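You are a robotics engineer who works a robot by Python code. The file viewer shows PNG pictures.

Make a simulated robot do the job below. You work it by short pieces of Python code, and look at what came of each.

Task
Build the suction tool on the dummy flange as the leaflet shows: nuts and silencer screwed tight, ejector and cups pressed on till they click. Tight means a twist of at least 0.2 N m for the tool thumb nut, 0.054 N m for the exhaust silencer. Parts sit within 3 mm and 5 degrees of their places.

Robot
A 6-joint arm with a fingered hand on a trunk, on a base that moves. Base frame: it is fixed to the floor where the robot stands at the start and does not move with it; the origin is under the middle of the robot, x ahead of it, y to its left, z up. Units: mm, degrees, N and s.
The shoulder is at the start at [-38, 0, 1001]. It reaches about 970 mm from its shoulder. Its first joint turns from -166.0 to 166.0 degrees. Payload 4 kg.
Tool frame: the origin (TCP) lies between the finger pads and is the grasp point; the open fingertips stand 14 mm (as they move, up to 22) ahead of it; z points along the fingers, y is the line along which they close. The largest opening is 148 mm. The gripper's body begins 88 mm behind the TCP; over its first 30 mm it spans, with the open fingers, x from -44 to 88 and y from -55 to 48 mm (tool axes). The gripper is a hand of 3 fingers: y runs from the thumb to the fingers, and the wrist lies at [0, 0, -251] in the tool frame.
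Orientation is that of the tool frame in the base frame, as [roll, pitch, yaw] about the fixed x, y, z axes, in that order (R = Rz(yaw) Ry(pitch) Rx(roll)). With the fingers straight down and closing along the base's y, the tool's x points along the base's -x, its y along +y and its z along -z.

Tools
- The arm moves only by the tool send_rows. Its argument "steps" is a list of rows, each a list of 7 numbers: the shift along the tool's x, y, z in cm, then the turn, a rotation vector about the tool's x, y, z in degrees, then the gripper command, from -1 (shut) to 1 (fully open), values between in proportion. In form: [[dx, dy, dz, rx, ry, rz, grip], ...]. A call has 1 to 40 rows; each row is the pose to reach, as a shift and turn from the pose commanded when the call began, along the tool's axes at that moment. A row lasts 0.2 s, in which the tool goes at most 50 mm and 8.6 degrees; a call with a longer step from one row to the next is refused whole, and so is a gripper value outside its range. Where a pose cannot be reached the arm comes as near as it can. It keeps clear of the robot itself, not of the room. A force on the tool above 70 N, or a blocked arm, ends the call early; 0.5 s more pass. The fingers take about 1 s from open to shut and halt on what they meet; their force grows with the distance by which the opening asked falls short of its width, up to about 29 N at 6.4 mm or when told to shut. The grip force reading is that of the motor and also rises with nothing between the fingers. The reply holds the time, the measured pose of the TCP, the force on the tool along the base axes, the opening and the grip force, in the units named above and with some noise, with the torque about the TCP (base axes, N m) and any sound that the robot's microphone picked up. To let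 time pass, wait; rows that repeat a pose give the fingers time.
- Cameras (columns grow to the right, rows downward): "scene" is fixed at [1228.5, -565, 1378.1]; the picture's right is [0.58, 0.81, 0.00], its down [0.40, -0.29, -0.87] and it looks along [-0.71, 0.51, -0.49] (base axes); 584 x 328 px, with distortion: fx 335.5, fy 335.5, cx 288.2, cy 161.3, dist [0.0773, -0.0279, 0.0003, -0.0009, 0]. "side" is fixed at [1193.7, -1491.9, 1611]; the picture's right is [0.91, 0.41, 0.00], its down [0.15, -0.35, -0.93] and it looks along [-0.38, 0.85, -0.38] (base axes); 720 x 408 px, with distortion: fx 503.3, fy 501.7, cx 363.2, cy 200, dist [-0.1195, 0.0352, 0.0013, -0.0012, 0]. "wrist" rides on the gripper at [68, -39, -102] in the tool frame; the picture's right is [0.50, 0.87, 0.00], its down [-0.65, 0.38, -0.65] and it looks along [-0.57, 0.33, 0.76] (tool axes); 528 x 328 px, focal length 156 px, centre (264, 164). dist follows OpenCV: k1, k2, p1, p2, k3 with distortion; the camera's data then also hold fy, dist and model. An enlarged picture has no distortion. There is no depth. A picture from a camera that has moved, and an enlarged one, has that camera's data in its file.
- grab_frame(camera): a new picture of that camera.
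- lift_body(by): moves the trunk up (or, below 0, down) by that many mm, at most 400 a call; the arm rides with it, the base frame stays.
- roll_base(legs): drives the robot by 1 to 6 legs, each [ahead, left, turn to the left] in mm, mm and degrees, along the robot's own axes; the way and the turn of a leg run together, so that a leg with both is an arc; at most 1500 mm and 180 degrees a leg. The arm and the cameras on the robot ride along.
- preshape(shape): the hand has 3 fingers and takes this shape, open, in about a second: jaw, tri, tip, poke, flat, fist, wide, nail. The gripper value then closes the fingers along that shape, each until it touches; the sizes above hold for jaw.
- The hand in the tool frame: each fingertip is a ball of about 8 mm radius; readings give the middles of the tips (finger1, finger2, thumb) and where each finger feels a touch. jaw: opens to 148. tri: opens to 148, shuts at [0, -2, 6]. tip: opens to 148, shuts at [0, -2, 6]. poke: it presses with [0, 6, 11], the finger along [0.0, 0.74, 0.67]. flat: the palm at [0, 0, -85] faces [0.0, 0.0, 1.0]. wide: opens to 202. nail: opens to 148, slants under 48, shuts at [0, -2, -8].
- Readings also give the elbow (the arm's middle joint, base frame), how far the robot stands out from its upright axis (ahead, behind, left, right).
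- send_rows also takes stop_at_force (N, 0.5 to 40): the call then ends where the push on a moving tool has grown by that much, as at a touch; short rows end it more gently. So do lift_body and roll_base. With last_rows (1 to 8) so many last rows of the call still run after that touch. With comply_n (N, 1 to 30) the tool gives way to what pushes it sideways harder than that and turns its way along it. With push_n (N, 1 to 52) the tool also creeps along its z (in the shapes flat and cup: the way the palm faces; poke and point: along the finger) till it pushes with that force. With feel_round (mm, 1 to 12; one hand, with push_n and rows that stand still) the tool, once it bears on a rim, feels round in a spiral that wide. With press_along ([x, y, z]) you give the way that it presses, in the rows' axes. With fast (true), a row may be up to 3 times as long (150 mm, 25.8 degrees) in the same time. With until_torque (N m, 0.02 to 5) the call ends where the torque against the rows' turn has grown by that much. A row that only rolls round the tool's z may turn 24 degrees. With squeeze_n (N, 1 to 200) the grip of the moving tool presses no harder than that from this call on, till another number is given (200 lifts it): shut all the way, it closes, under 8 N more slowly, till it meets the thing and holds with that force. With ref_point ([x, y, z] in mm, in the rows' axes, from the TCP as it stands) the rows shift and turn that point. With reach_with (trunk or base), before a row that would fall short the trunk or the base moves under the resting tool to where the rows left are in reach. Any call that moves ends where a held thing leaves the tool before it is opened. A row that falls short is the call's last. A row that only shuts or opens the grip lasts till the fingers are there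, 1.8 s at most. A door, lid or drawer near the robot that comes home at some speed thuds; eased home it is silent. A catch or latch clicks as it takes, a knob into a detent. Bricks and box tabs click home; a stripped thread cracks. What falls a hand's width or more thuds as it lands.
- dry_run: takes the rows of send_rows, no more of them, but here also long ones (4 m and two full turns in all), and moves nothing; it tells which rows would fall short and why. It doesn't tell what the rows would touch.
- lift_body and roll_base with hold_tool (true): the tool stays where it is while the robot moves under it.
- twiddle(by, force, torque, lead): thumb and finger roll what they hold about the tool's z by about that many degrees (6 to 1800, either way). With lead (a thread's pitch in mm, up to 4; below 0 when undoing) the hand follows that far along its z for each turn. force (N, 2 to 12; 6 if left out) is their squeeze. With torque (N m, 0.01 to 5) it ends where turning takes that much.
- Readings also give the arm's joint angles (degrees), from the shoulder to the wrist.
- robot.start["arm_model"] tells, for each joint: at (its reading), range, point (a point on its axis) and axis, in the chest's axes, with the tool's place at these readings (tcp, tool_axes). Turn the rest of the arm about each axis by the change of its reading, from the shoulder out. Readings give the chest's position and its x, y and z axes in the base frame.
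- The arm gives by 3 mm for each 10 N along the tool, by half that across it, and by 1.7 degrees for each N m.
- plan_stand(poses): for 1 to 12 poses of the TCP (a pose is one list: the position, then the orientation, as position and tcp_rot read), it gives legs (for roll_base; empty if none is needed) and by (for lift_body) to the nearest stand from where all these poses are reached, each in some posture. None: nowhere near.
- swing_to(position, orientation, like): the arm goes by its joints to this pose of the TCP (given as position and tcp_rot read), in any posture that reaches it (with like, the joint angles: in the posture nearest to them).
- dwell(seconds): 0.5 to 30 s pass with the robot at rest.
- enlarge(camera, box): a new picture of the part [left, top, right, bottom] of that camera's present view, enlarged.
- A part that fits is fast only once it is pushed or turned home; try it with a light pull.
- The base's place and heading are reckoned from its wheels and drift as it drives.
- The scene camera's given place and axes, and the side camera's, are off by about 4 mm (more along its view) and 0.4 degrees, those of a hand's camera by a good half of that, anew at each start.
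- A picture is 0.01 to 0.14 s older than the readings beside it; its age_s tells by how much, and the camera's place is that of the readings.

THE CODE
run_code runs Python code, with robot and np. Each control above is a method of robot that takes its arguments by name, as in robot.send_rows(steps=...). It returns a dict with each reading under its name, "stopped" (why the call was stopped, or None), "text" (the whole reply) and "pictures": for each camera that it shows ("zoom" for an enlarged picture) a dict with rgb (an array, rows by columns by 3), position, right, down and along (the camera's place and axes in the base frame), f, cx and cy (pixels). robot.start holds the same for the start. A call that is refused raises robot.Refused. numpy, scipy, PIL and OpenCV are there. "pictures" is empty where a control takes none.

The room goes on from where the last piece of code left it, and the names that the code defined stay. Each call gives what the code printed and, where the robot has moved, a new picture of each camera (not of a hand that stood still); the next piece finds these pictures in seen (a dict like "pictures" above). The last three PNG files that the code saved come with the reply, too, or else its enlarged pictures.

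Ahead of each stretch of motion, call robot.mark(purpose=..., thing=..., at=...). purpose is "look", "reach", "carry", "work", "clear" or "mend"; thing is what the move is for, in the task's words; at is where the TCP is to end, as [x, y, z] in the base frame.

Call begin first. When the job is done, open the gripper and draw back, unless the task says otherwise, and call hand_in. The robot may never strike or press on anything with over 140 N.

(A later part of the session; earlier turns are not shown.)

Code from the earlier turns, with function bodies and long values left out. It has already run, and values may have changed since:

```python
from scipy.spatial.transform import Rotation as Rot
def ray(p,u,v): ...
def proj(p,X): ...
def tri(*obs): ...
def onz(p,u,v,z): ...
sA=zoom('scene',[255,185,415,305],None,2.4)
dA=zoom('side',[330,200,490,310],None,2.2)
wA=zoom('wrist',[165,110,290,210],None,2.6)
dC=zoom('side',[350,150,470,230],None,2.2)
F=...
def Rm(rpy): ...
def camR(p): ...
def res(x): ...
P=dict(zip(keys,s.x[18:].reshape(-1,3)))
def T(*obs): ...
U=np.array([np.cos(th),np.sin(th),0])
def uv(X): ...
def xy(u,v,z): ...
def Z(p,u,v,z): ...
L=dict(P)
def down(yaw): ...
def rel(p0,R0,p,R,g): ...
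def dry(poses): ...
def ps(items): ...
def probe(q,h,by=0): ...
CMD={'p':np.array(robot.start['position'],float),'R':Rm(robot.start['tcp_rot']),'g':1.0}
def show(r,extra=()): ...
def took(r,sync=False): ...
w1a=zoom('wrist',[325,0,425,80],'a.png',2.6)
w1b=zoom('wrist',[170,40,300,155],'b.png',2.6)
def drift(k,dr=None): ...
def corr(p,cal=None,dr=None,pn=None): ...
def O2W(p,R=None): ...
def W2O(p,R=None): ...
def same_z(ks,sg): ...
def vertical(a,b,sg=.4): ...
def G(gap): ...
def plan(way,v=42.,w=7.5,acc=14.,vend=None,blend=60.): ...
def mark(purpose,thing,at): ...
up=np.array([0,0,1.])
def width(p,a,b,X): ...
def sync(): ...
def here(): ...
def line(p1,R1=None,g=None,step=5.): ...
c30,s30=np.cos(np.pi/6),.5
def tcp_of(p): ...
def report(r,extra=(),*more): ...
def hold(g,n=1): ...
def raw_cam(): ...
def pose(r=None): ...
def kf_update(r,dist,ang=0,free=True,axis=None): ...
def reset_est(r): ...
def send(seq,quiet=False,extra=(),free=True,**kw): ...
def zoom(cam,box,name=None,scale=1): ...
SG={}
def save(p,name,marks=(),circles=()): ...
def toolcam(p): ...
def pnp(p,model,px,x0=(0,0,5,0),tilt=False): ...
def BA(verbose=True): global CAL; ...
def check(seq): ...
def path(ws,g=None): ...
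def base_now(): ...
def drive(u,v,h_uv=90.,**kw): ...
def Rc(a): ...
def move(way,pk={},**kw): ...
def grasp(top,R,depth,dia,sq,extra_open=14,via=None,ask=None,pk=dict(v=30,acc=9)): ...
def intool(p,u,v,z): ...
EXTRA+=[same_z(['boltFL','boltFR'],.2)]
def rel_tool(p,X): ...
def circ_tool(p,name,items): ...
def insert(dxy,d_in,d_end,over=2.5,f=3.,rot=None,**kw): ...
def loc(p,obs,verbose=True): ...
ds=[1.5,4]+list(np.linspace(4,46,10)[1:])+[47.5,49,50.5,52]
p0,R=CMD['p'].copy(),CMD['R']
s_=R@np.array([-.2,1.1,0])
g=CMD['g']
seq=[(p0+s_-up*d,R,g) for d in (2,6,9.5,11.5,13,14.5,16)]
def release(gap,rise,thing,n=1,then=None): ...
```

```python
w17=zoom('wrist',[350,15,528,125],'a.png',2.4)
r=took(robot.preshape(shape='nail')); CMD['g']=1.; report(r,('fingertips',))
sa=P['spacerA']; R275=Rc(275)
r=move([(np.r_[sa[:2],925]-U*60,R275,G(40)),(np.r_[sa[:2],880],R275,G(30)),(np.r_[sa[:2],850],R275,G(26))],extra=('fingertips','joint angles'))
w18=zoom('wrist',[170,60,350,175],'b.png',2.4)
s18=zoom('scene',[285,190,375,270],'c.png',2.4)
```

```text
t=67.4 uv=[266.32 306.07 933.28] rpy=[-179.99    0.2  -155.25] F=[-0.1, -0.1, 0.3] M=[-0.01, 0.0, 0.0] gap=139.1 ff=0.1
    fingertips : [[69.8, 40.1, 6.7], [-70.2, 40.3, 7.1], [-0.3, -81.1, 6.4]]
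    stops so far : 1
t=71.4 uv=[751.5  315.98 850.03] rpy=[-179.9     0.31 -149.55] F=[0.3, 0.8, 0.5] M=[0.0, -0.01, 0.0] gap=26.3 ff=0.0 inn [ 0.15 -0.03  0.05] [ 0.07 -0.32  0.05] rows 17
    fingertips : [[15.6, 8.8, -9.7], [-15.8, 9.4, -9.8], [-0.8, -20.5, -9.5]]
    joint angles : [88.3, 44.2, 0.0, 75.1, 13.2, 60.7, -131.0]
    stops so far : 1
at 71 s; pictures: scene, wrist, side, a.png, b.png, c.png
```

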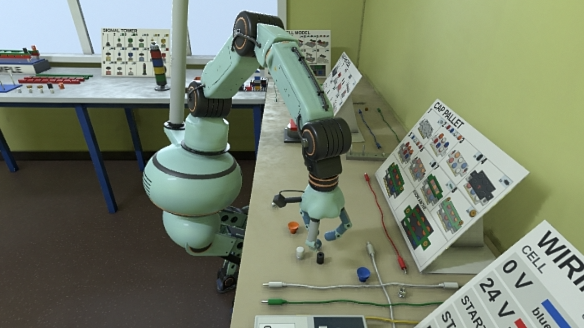

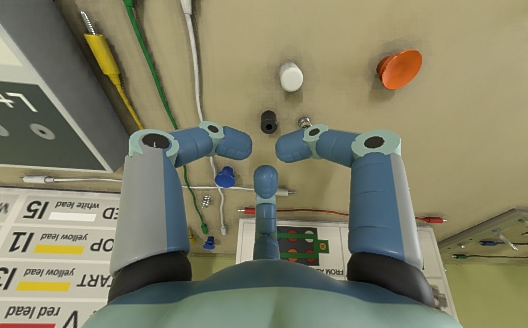

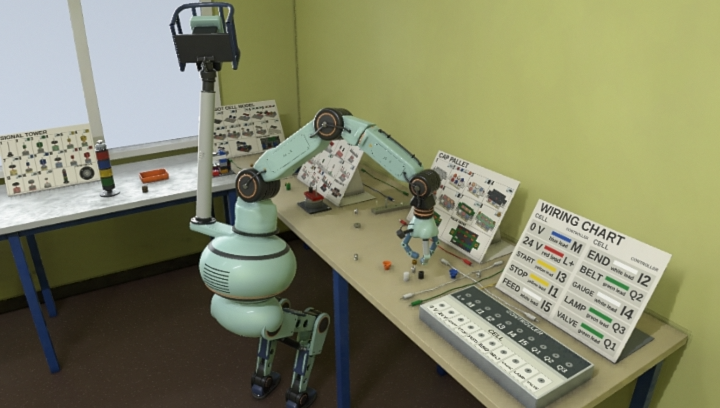

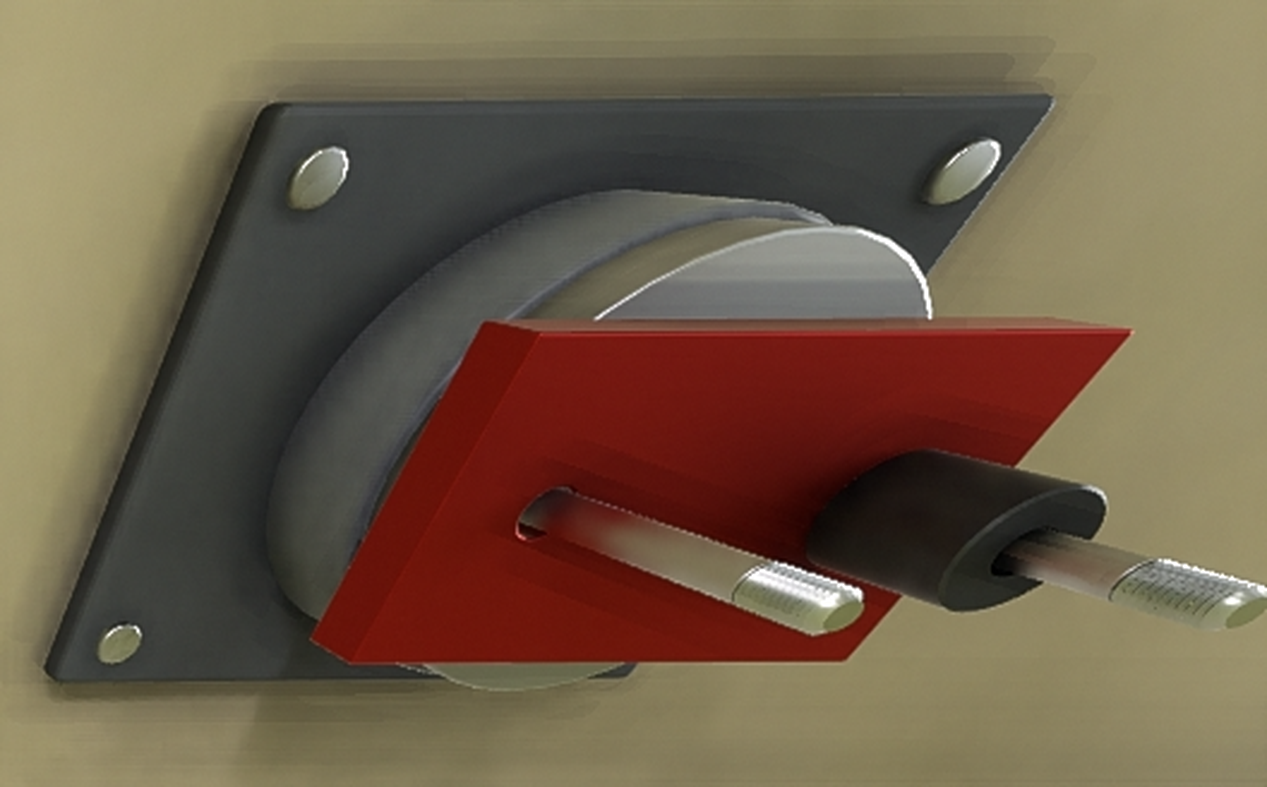

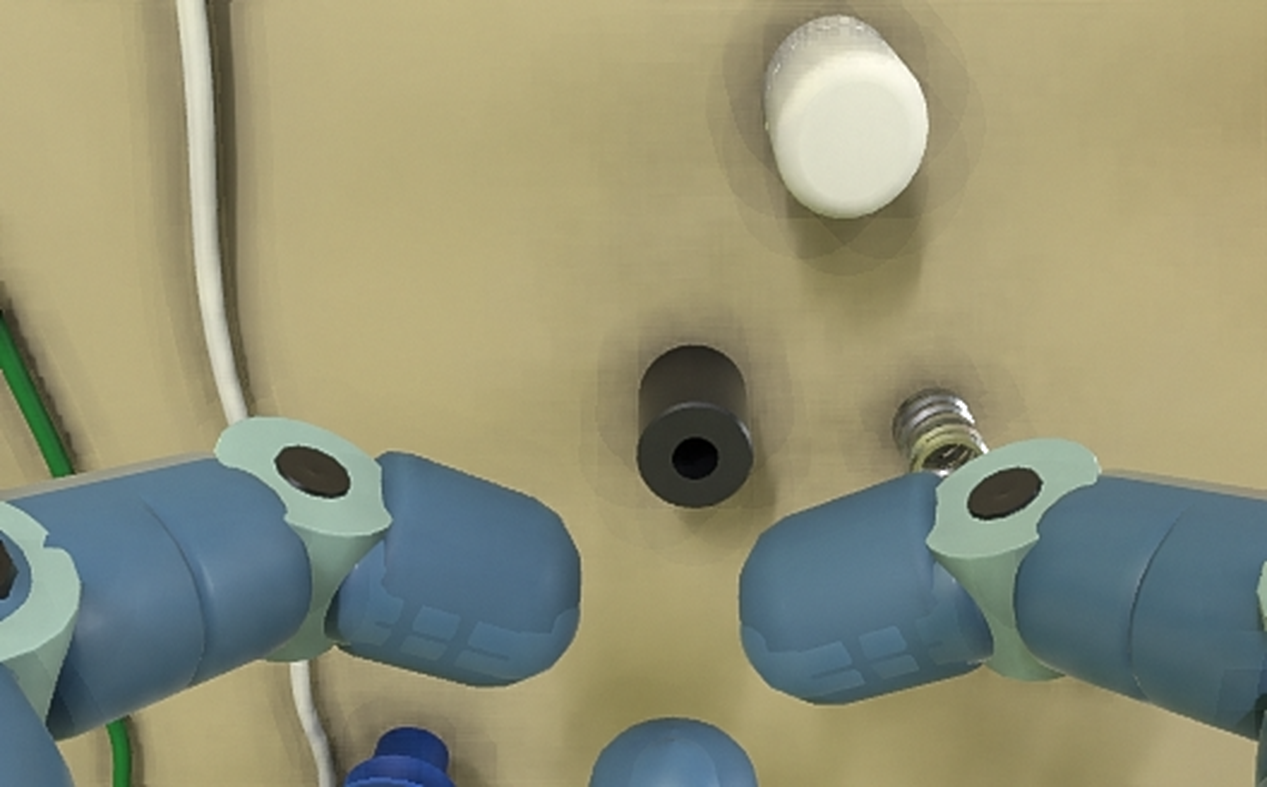

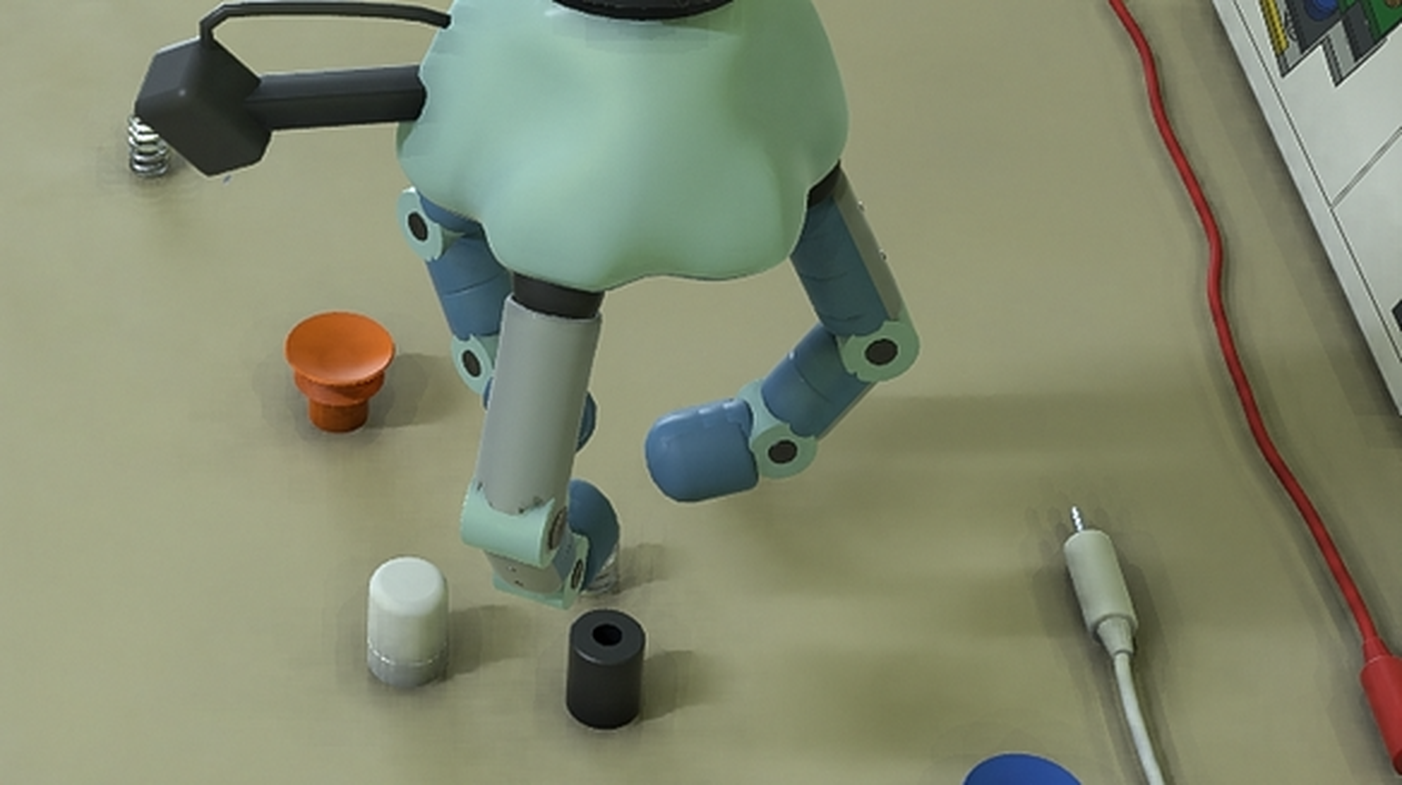

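```python
for k,c_ in dict(boltNR=(319,178),boltNL=(964,170),boltFR=(120,644),studRtop=(843,616),studLtop=(1246,612)).items(): F[k].append((w17,*c_))
F['spacerA'].append((w18,695,458));F['sil'].append((w18,851,139))
F['boltNR']=[o for o in F['boltNR'] if o[0] is not w1a]
SG[w17['pid']]=1.;SG[w18['pid']]=1.
BA()
w18b=zoom('wrist',[180,160,260,260],'a.png',2.4)
s18b=zoom('scene',[310,220,360,255],'b.png',1.8)
d18=zoom('side',[455,225,545,285],'c.png',1.8)
```

```text
cost 53.0 n 261 wrist [-1.88  1.16  3.35 -0.18  0.11  0.13] drift {1: array([ 0.71, -0.24, -0.33]), 2: array([ 0.72,  0.66, -0.24]), 3: array([ 3.  , -3.77, -0.34])} last pn [ 0.68  0.24 -0.41 -0.    0.01  0.  ]
at 71 s; pictures: a.png, b.png, c.png
```

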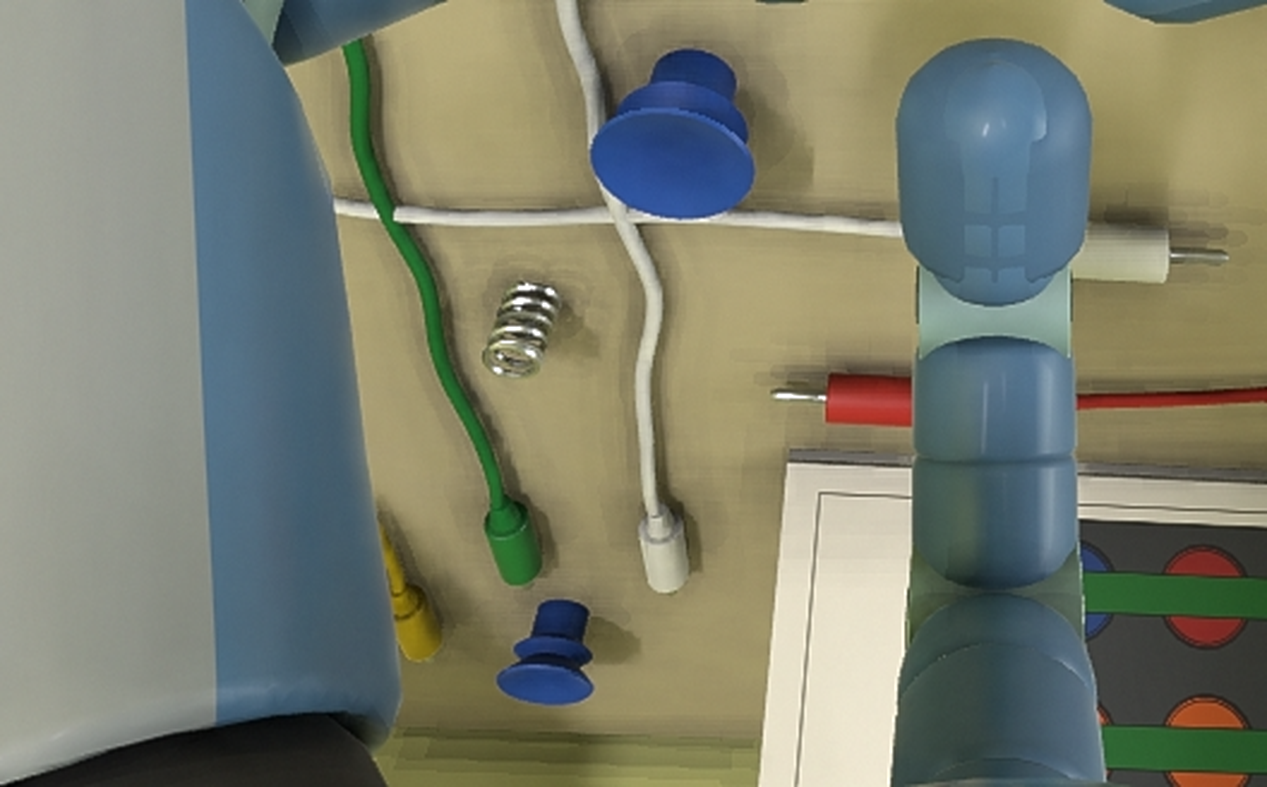

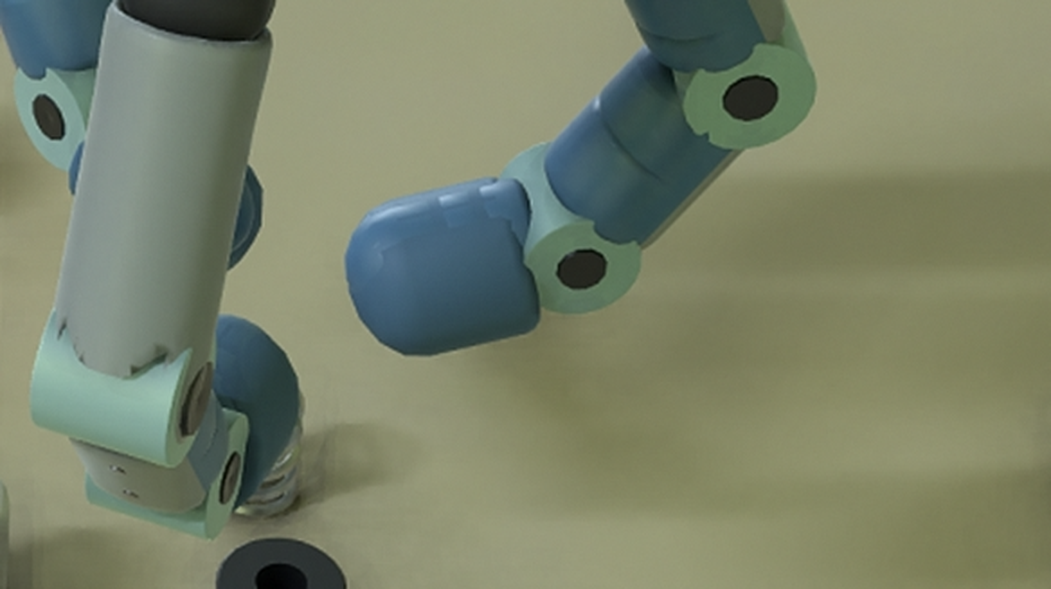

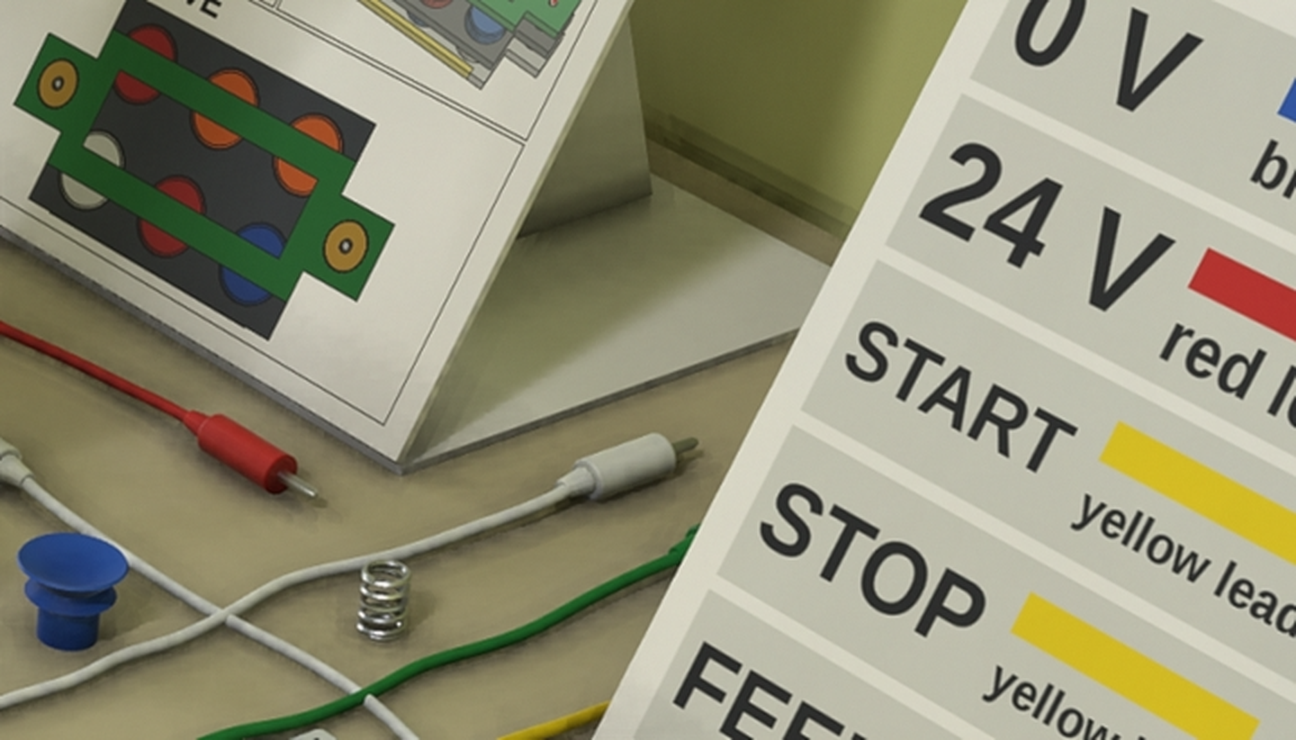

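```python
F['blueA'].append((w18b,672,163))
F['spring3']=[(sA,1137,681),(dA,1353,587),(wA,593,751),(w18b,511,359)]
L['blueB']=Z(w18b,545,685,801.3); print('blueB',uv(L['blueB']),'wall',uv(Z(w18b,550,737,780)),uv(Z(w18b,550,765,780)),'spring3',uv(T(*F['spring3'])[0]))
print('chart',uv(T((sA,1401,762),(dA,1491,716))[0]))
def grasp(top,R,depth,gap,sq,tipz=6.,via=None,ask=None,pk=dict(v=30,acc=9)):
    gp=top-up*depth+up*tipz
    seq=plan(([] if via is None else via)+[(gp+up*24,R,G(gap)),(gp,R,G(gap))],**pk)
    p_,R_,_=seq[-1]; g=-1. if ask is None else G(ask)
    seq+=[(p_,R_,g),(p_,R_,g)]
    return send(seq,extra=('fingertips',),squeeze_n=sq)
def zrel(p,u,v,z):
    """point on height z seen in a hand picture, in the frame of the filtered pose (no per-picture fit)"""
    q=dict(p);q['pid']=-1; return onz(corr(q),u,v,z)
sa=zrel(w18,695,458,801.3); print(uv(sa))
r=grasp(sa,R275,7,35,10,tipz=-9)
w19=zoom('wrist',[220,120,310,190],'a.png',1.8)
```

```text
blueB [862.37 644.42 801.3 ] wall [882.03 752.35 780.  ] [886.38 782.48 780.  ] spring3 [845.16 475.49 796.68]
chart [783.72 618.97 664.69]
[752.31 315.67 801.3 ]
t=74.4 uv=[752.64 315.15 786.08] rpy=[-179.75   -0.2  -149.66] F=[0.8, 0.0, 0.7] M=[0.03, 0.0, -0.02] gap=15.8 ff=10.2 inn [-0.05 -1.39  1.77] [-0.32  0.05 -0.06] rows 8
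    mean force : [-0.03, 0.01, 0.45]
    fingertips : [[11.3, 6.6, -8.8], [-13.3, 7.2, -8.7], [-0.4, -16.1, -8.9]]
    touch : [[8.0, 2.5, -8.6], [-9.0, 4.4, -8.2], [-0.6, -9.6, -9.5]]
    stops so far : 1
at 74 s; pictures: scene, wrist, side, a.png
```

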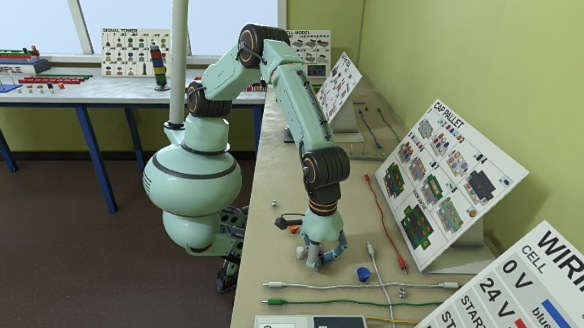

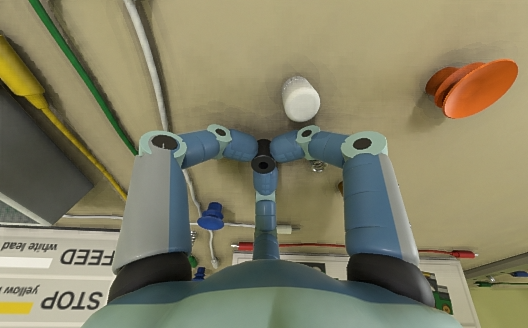

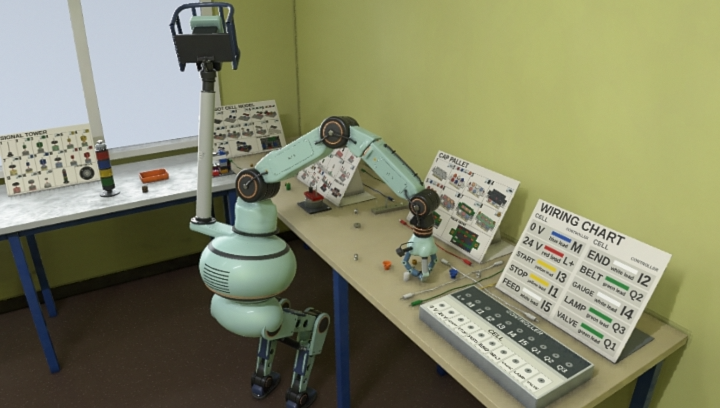

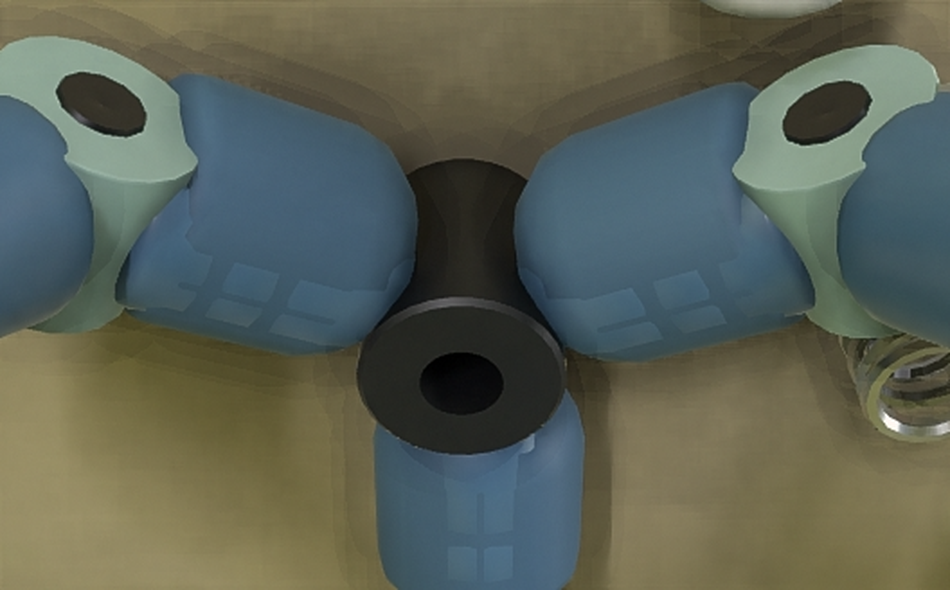

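```python
def carry(thing,pin,H,R,seat,gap_h=24,lift=70,via=(),pk=dict(blend=50),box=(195,45,340,180)):
    p,R0=here(); tp=pin+up*(H+gap_h)
    mark('carry',thing,np.r_[tp[:2],seat+H])
    way=[(p+up*lift,R0,None)]+list(via)+[(tp+up*55,R,None),(tp,R,None)]
    r=move(way,pk=dict(pk,blend=min(pk.get('blend',50),50)),extra=('fingertips','joint angles'))
    return zoom('wrist',box,'a.png',2.6)
p,R=here(); H=p[2]-780.2
w20=carry('black spacer',P['studRtop'],H,Rc(290),836.4,lift=110)
```

```text
t=79.3 uv=[ 83.77 282.62 917.26] rpy=[ 179.89    0.16 -134.65] F=[-0.6, -0.2, 0.5] M=[-0.01, -0.02, -0.02] gap=15.4 ff=10.1 inn [-0.37 -1.06  2.34] [ 0.25 -0.04 -0.06] rows 23
    fingertips : [[11.3, 6.6, -8.8], [-13.1, 6.4, -8.7], [-0.4, -16.1, -8.9]]
    touch : [[6.1, 3.8, -8.2], [-9.1, 2.3, -9.6], [-1.3, -10.4, -9.5]]
    joint angles : [1.1, -9.3, 0.0, 130.4, 0.3, 47.3, -52.6]
    stops so far : 1
at 79 s; pictures: scene, wrist, side, a.png
```

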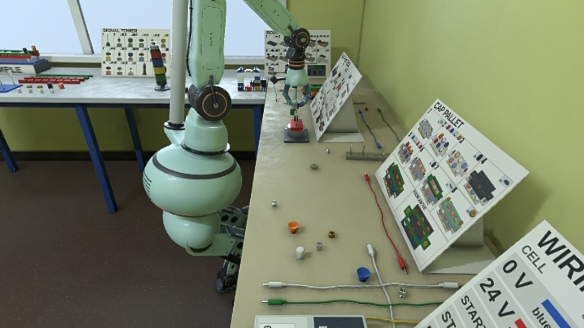

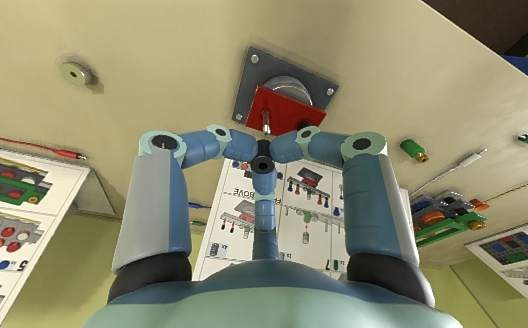

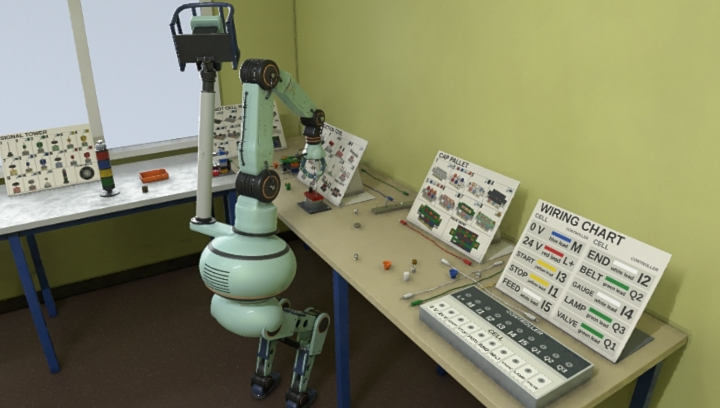

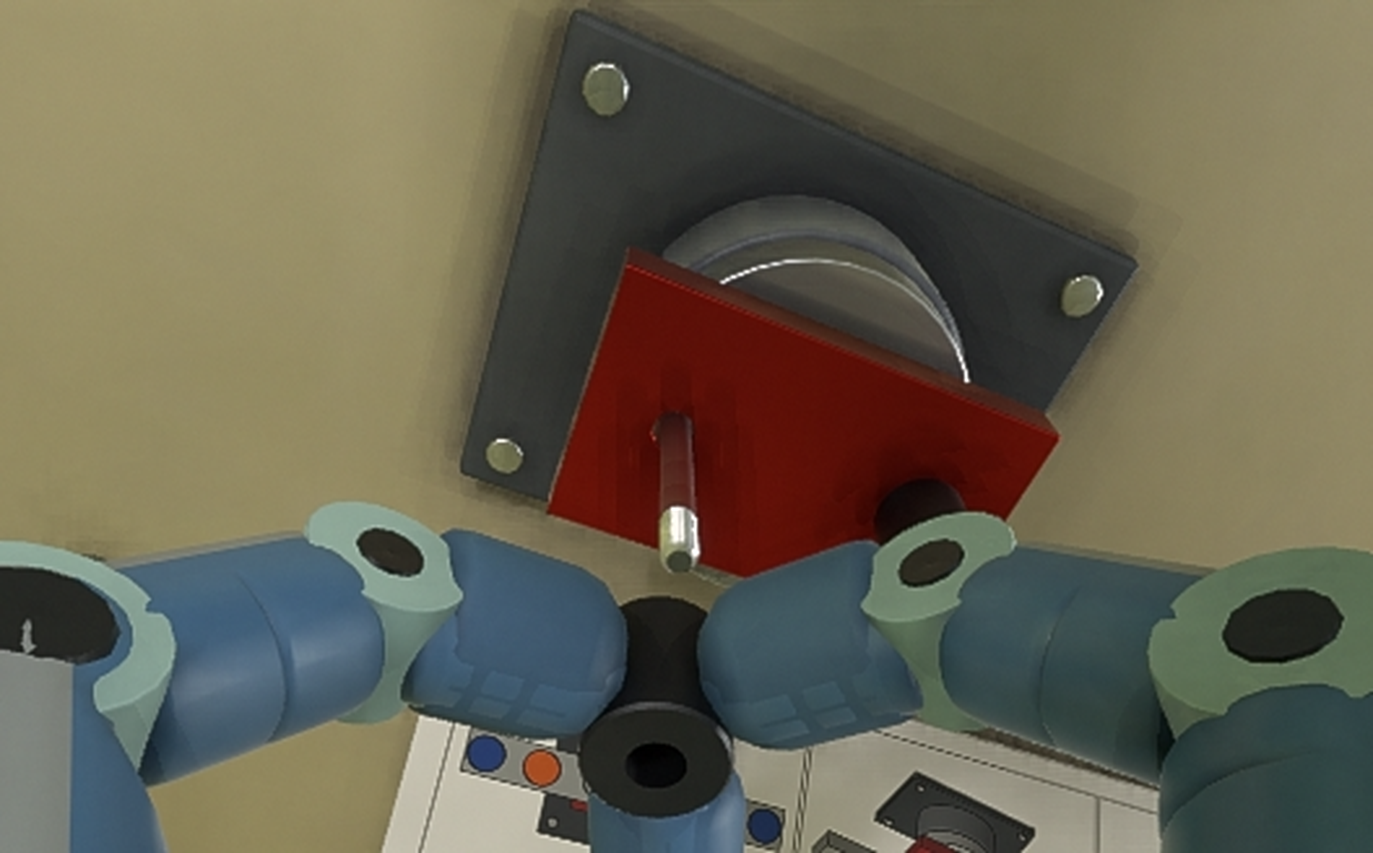

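```python
CD=np.array([c30,-.5,0])
def held(p,top_px,apex_px,dia,hgt,ztop):
    t=intool(p,*top_px,ztop); b=intool(p,*apex_px,ztop+hgt)-CD*dia/2
    print('held top',t,'bottom',b); return t,b
def pin_in_tool(p,obs,name,px):
    t,R=loc(p,obs); a=R.T@(P[name]-t); b=intool(p,*px,a[2]); print('pin',a,'ray',b); return b
st=pin_in_tool(w20,dict(boltNR=(606,89),boltNL=(1082,296),boltFR=(504,455),studRtop=(679,560)),'studRtop',(679,560))
t_,b_=held(w20,(656,765),(663,597),18,22,H-22)
print('dia',np.linalg.norm(intool(w20,580,760,H-22)-intool(w20,733,760,H-22)))
c_=(t_+3*b_)/4
r=insert((st-c_)[:2],st[2]-H,st[2]-H+49.5,f=4)
```

```text
loc: true-est [ 0.39 -0.99  1.21] rot [ 0.    0.02 -0.03] res 0.5
pin [-0.97  1.21 32.53] ray [-0.95  1.23 32.53]
held top [ -1.23  -2.43 -16.12] bottom [-1.15 -1.5   5.88]
dia 17.447424012190993
t=83.8 uv=[ 80.92 283.23 843.92] rpy=[ 179.8     0.24 -134.63] F=[-0.1, 0.2, 2.0] M=[-0.01, 0.0, 0.02] gap=15.1 ff=9.9 inn [0.62 0.47 4.32] [0.22 0.02 0.03] rows 19
    STOP stopped in row 19: the force on the tool changed by as much as was asked; the commanded pose now lies on the row's line, as far along as the tool got
    fingertips : [[10.3, 5.2, -8.9], [-13.1, 6.4, -8.7], [-0.4, -16.1, -8.9]]
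    touch : [[6.9, 1.7, -9.5], [-8.4, 3.1, -7.8], [-0.9, -10.4, -9.3]]
    stops so far : 1
    went down 73.33444937209049 expected 76.15456628887758
at 84 s; pictures: scene, wrist, side
```

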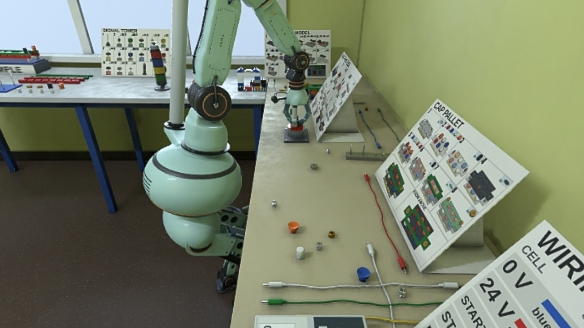

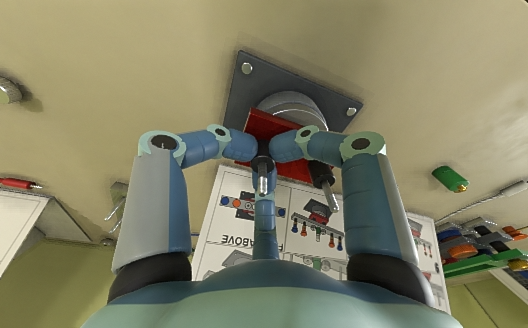

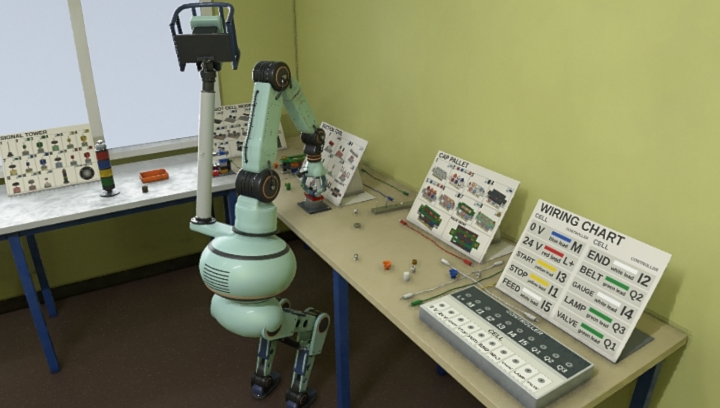

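```python
def report(r,extra=(),*more):
    p,R=here()
    print(f"t={r['time_s']} uv={uv(p)} rpy={Rot.from_matrix(R).as_euler('xyz',degrees=True)} F={r['ft_force']} M={r['moment']} gap={r['finger_gap']} ff={r['finger_force']}",*more)
    known={'stopped','text','time_s','position','tcp_rot','ft_force','moment','finger_gap','finger_force','shape','fingertips','joint angles','elbow','trunk travel left (down, up)','robot x, y, heading','stands out','chest position','chest axes','pictures',"joints allow a turn about the tool's z of",'stops so far'}
    if r['stopped']: print('    STOP',r['stopped'][:90])
    for k in r:
        if (k not in known and not k.startswith('stopped in')) or k in extra: print('   ',k,':',r[k])
def check(seq):
    r=robot.dry_run(steps=[[float(x) for x in rel(CMD['p'],CMD['R'],p,R,g)] for p,R,g in seq]); return r['text'].split('\n')[0]
r=release(32,85,'black spacer',2)
def bar_pose(c,e,tilt=11.5,zt=791.7):
    """c: bar centre, e: unit vector to the stem of the third finger"""
    a=np.degrees(np.arctan2(e[1],e[0])); R0=down(a+30)
    R=Rot.from_rotvec(np.cross(e,up)*np.radians(tilt)).as_matrix()@R0
    t=np.array([c[0],c[1],zt])+e*13.9*np.cos(np.radians(tilt))   # centre of the tips' plane
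    return t-R[:,2]*6,R
e=P['nip']-P['st1bot'];e[2]=0;e/=np.linalg.norm(e)
gp,Rb=bar_pose(P['nip'],e)
for t in [(60.6,35,6),(-60.6,35,6),(0,-70,6),(-24,13.9,6),(0,-27.7,6)]: print(uv(gp+Rb@t))
mark('reach','bar',gp)
r=took(robot.preshape(shape='tip')); CMD['g']=1.
r=move([(xy(240,400,925),Rot.from_rotvec(np.cross(e,up)*np.radians(5)).as_matrix()@Rc(200),G(130)),(gp+up*95,Rb,G(124)),(gp+up*52,Rb,G(124))],pk=dict(blend=70),extra=('fingertips','joint angles'))
w21=zoom('wrist',[100,20,430,225],'a.png',2.8)
```

```text
t=86.6 uv=[ 80.99 283.78 928.76] rpy=[ 179.76    0.25 -134.63] F=[-0.2, 0.3, 0.9] M=[-0.03, -0.01, 0.01] gap=31.2 ff=0.1 inn [ 1.    1.15 -0.41] [0.07 0.04 0.  ] rows 8
[266.47 672.28 805.65]
[315.36 563.37 784.73]
[194.86 576.73 784.72]
[281.29 588.   788.94]
[233.56 593.28 788.94]
t=92.7 uv=[258.32 602.95 849.43] rpy=[174.29  -9.93  79.54] F=[0.1, -0.5, 0.5] M=[0.01, 0.0, 0.0] gap=124.8 ff=0.1 inn [-0.6   0.44 -0.24] [ 0.01  0.13 -0.02] rows 24
    fingertips : [[61.0, 34.8, 6.3], [-59.5, 34.4, 5.7], [0.2, -69.1, 5.8]]
    joint angles : [31.4, 29.3, 0.0, 86.9, 7.3, 42.9, 59.8]
at 93 s; pictures: scene, wrist, side, a.png
```

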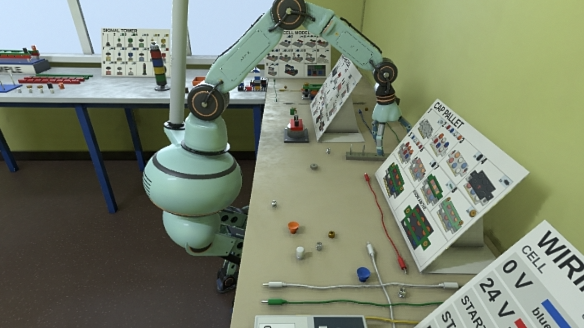

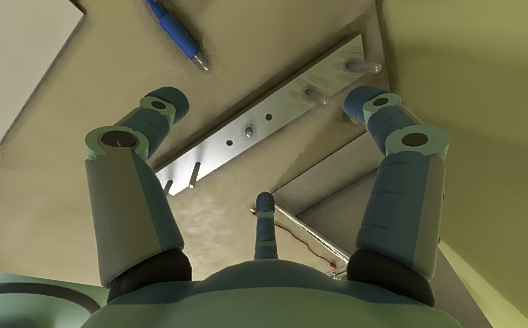

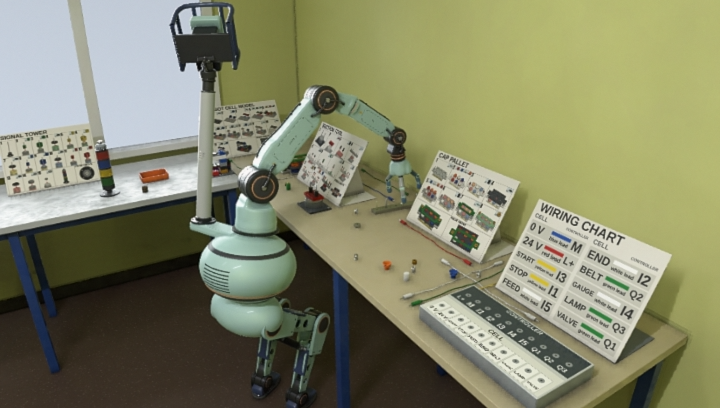

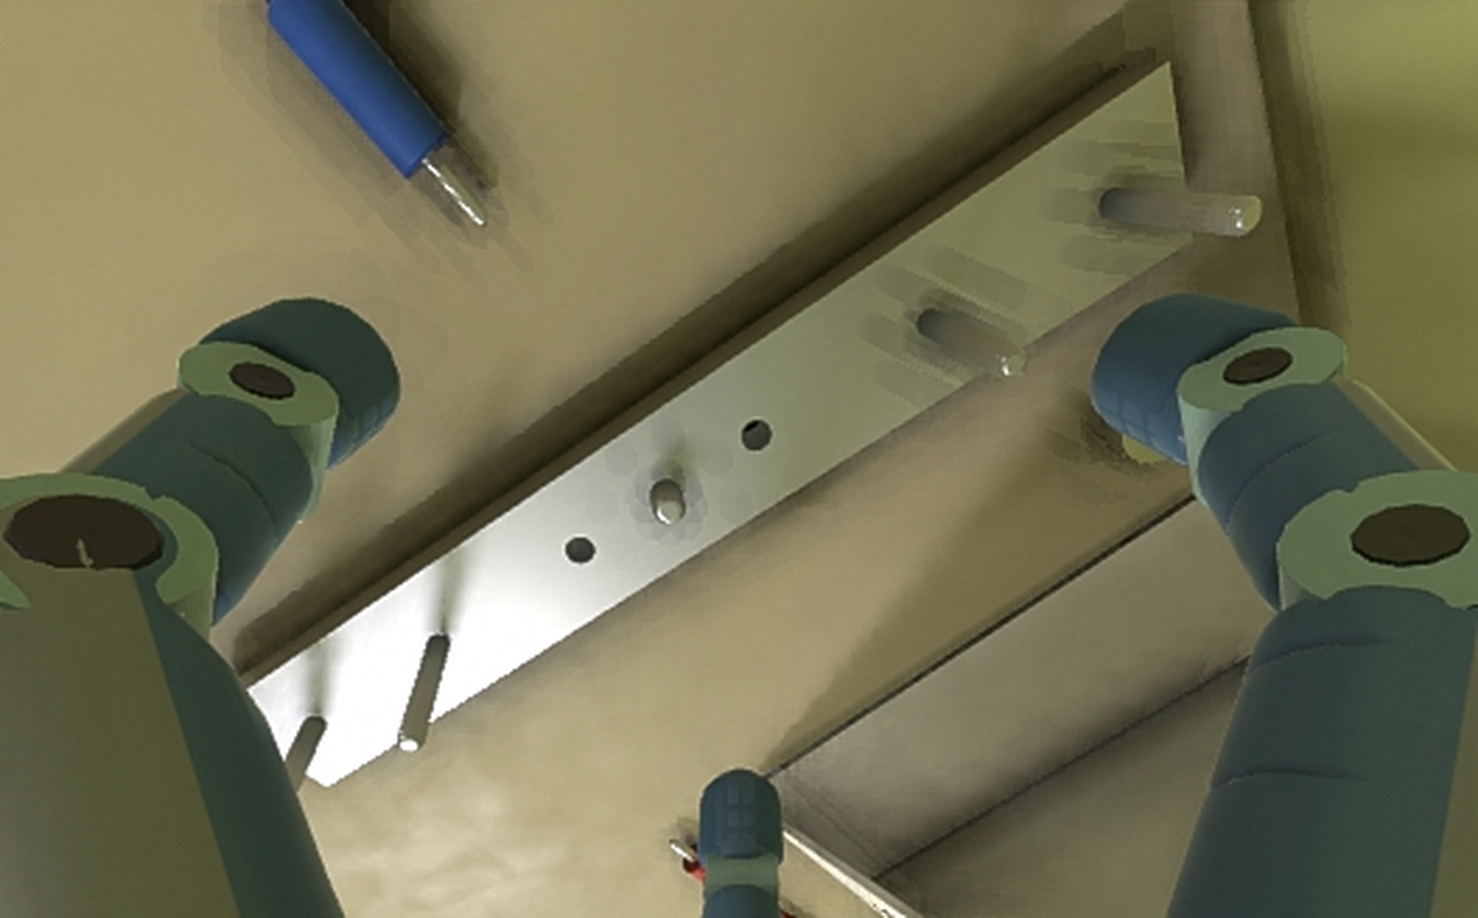

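```python
for k,c_ in dict(barh1=(580,550),barh2=(756,435),nip=(669,512),st2top=(408,744),st2bot=(438,642)).items(): F[k].append((w21,*c_))
F['st3top']=[(w21,1016,364),(w1b,588,707),(dC,860,490)];F['st3bot']=[(w21,930,323),(w1b,599,669)]
F['st4top']=[(w21,1251,215),(w1b,541,783)];F['st4bot']=[(w21,1111,204),(w1b,559,740)]
EXTRA+=[same_z(['barh1','st3bot','st4bot'],.4),same_z(['st1top','st2top','st3top','st4top'],.4),vertical('st3top','st3bot'),vertical('st4top','st4bot')]
SG[w21['pid']]=.8
BA()
for k in ['st1top','st1bot','st2top','st2bot','barh1','nip','barh2','st3top','st3bot','st4top','st4bot','nutB','nutA']: print(k,uv(P[k]),round(np.linalg.norm((P[k]-P['nip'])[:2]),1))
zb=P['barh1'][2]
print('corners',[uv(Z(w21,*c_,zb)) for c_ in[(1169,63),(1194,243),(326,787),(248,690),(600,455),(800,497)]])
print('plug',uv(Z(w21,483,222,785)),uv(Z(w21,425,155,785)),uv(Z(w21,300,10,785)))
print('leaf base edge',uv(Z(w21,780,772,781)),uv(Z(w21,1190,498,781)),'table back',uv(Z(w21,1250,30,780)),uv(Z(w21,1297,300,780)))
a=zoom('wrist',[330,20,528,328],'a.png',2.4)
b=zoom('side',[395,135,455,215],'b.png',1.6)
c=zoom('scene',[370,85,450,185],'c.png',2.0)
```

```text
outlier st4bot wrist 1 [ 0.85 -4.38]
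cost 75.7 n 295 wrist [-1.62  1.91  4.13 -0.17  0.13  0.13] drift {1: array([ 1.38, -0.07, -0.35]), 2: array([ 0.49,  1.15, -0.25]), 3: array([ 3.25, -4.1 , -0.3 ])} last pn [-0.1   0.12  0.76 -0.    0.02  0.  ]
st1top [243.94 477.8  831.85] 115.2
st1bot [244.67 478.61 793.76] 114.3
st2top [249.24 521.3  831.81] 71.4
st2bot [249.17 522.23 793.76] 70.4
barh1 [254.22 567.3  793.6 ] 25.1
nip [257.41 592.19 801.87] 0.0
barh2 [259.82 618.71 793.51] 26.6
st3top [264.72 664.41 831.72] 72.6
st3bot [264.78 664.5  793.84] 72.7
st4top [269.11 708.08 831.98] 116.5
st4bot [269.19 707.84 793.72] 116.2
nutB [327.09 704.87 793.67] 132.5
nutA [323.2  337.66 793.64] 262.9
corners [array([253.19, 725.23, 793.6 ]), array([289.26, 721.62, 793.6 ]), array([260.86, 460.52, 793.6 ]), array([226.89, 477.13, 793.6 ]), array([239.49, 587.72, 793.6 ]), array([279.7 , 618.08, 793.6 ])]
plug [192.13 600.91 785.  ] [178.35 600.78 785.  ] [153.14 600.6  785.  ]
leaf base edge [369.43 553.24 781.  ] [367.87 710.47 781.  ] table back [263.7  750.63 780.  ] [329.9  750.69 780.  ]
at 93 s; pictures: a.png, b.png, c.png
```

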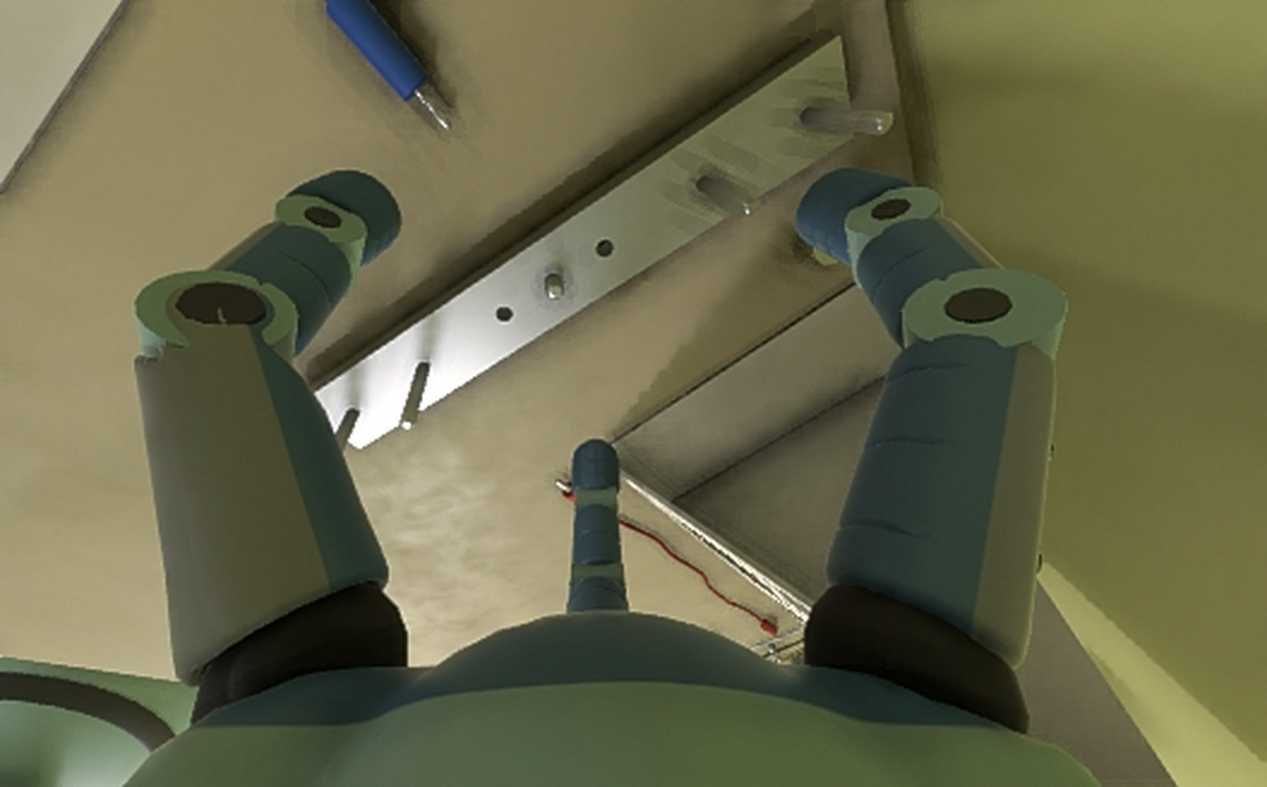

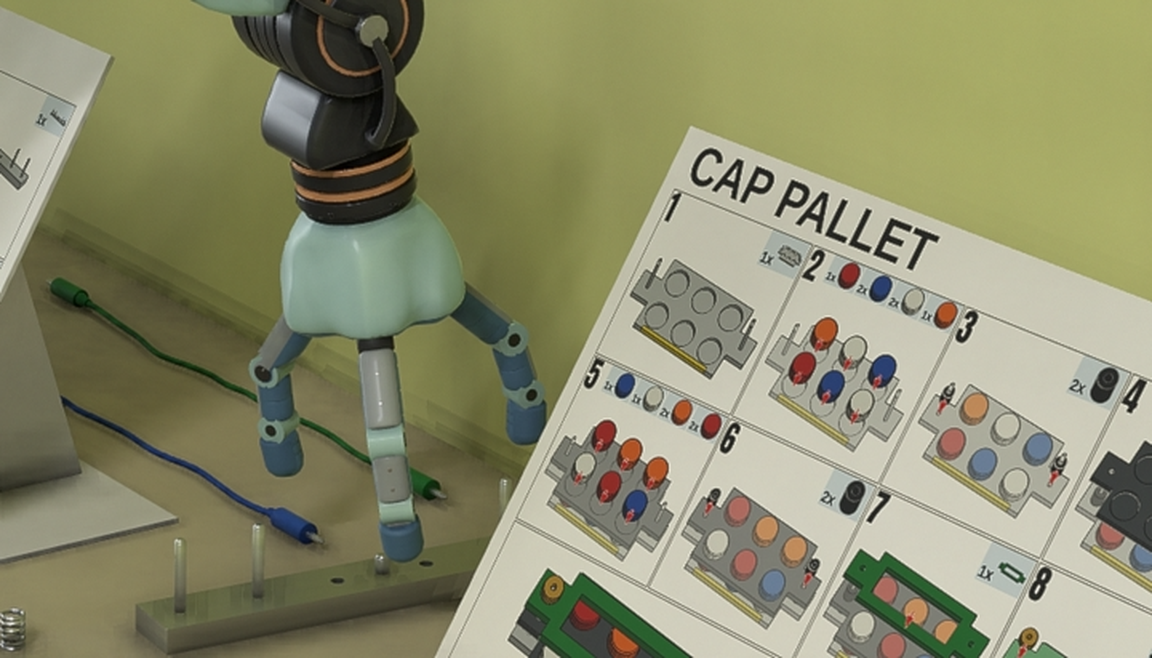

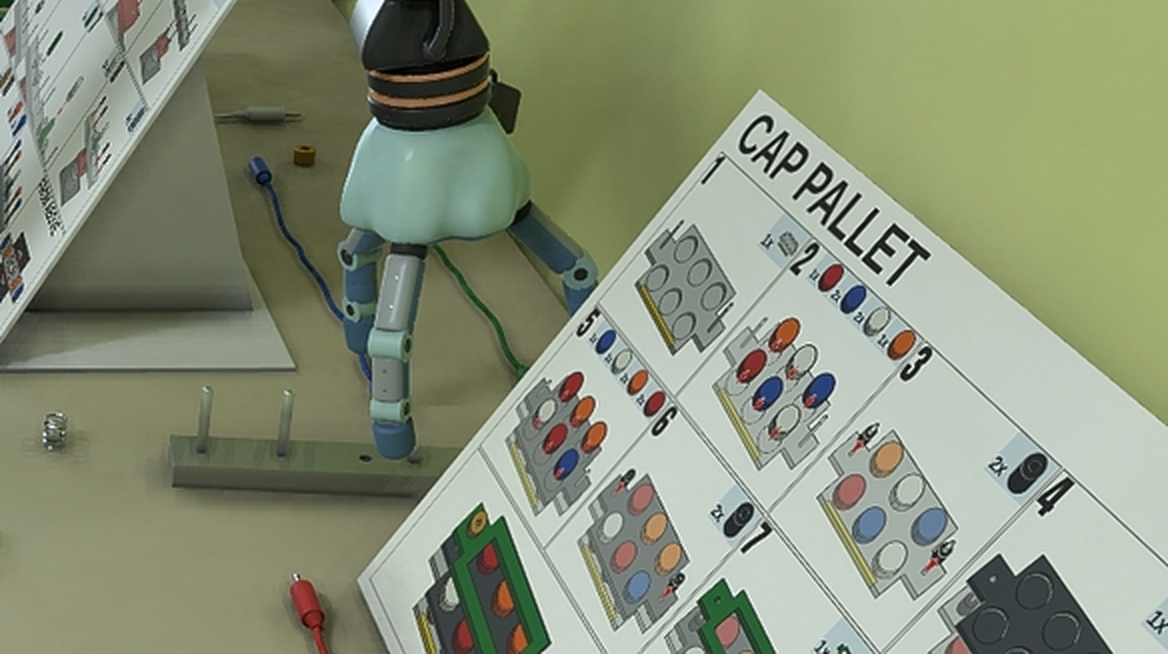

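```python
print('cap top corner',uv(T((b,691,127),(c,760,90))[0]))
bc=np.mean([P[k] for k in['st1top','st2top','st3top','st4top','barh1','barh2']],axis=0)
e=P['st4top']+P['st3top']-P['st1top']-P['st2top'];e[2]=0;e/=np.linalg.norm(e)
def pn_shift(p):
    q=dict(p);q['pid']=-1; return corr(p)['position']-corr(q)['position']
sh=pn_shift(w21); print(sh)
gp,Rb=bar_pose(bc+e*6-sh,e)
seq=plan([(gp+up*28,Rb,G(124)),(gp+up*5.4,Rb,G(124))],v=25,acc=8)
p_,R_,_=seq[-1]
seq+=[(p_-up*.6,R_,G(112)),(p_-up*1.2,R_,G(98)),(p_-up*1.2,R_,G(98))]
r=send(seq,extra=('fingertips',),squeeze_n=15)
```

```text
cap top corner [ 368.69  687.83 1043.33]
[ 0.16 -0.51 -0.56]
t=96.4 uv=[258.3  611.36 801.54] rpy=[174.29  -9.98  79.65] F=[0.2, 0.1, 0.1] M=[-0.02, 0.03, 0.01] gap=98.4 ff=0.0 inn [-0.53 -0.27 -0.59] [ 0.12  0.17 -0.04] rows 9
    fingertips : [[51.4, 29.2, 6.2], [-48.8, 29.3, 6.1], [-0.2, -56.7, 6.8]]
at 96 s; pictures: scene, wrist, side
```

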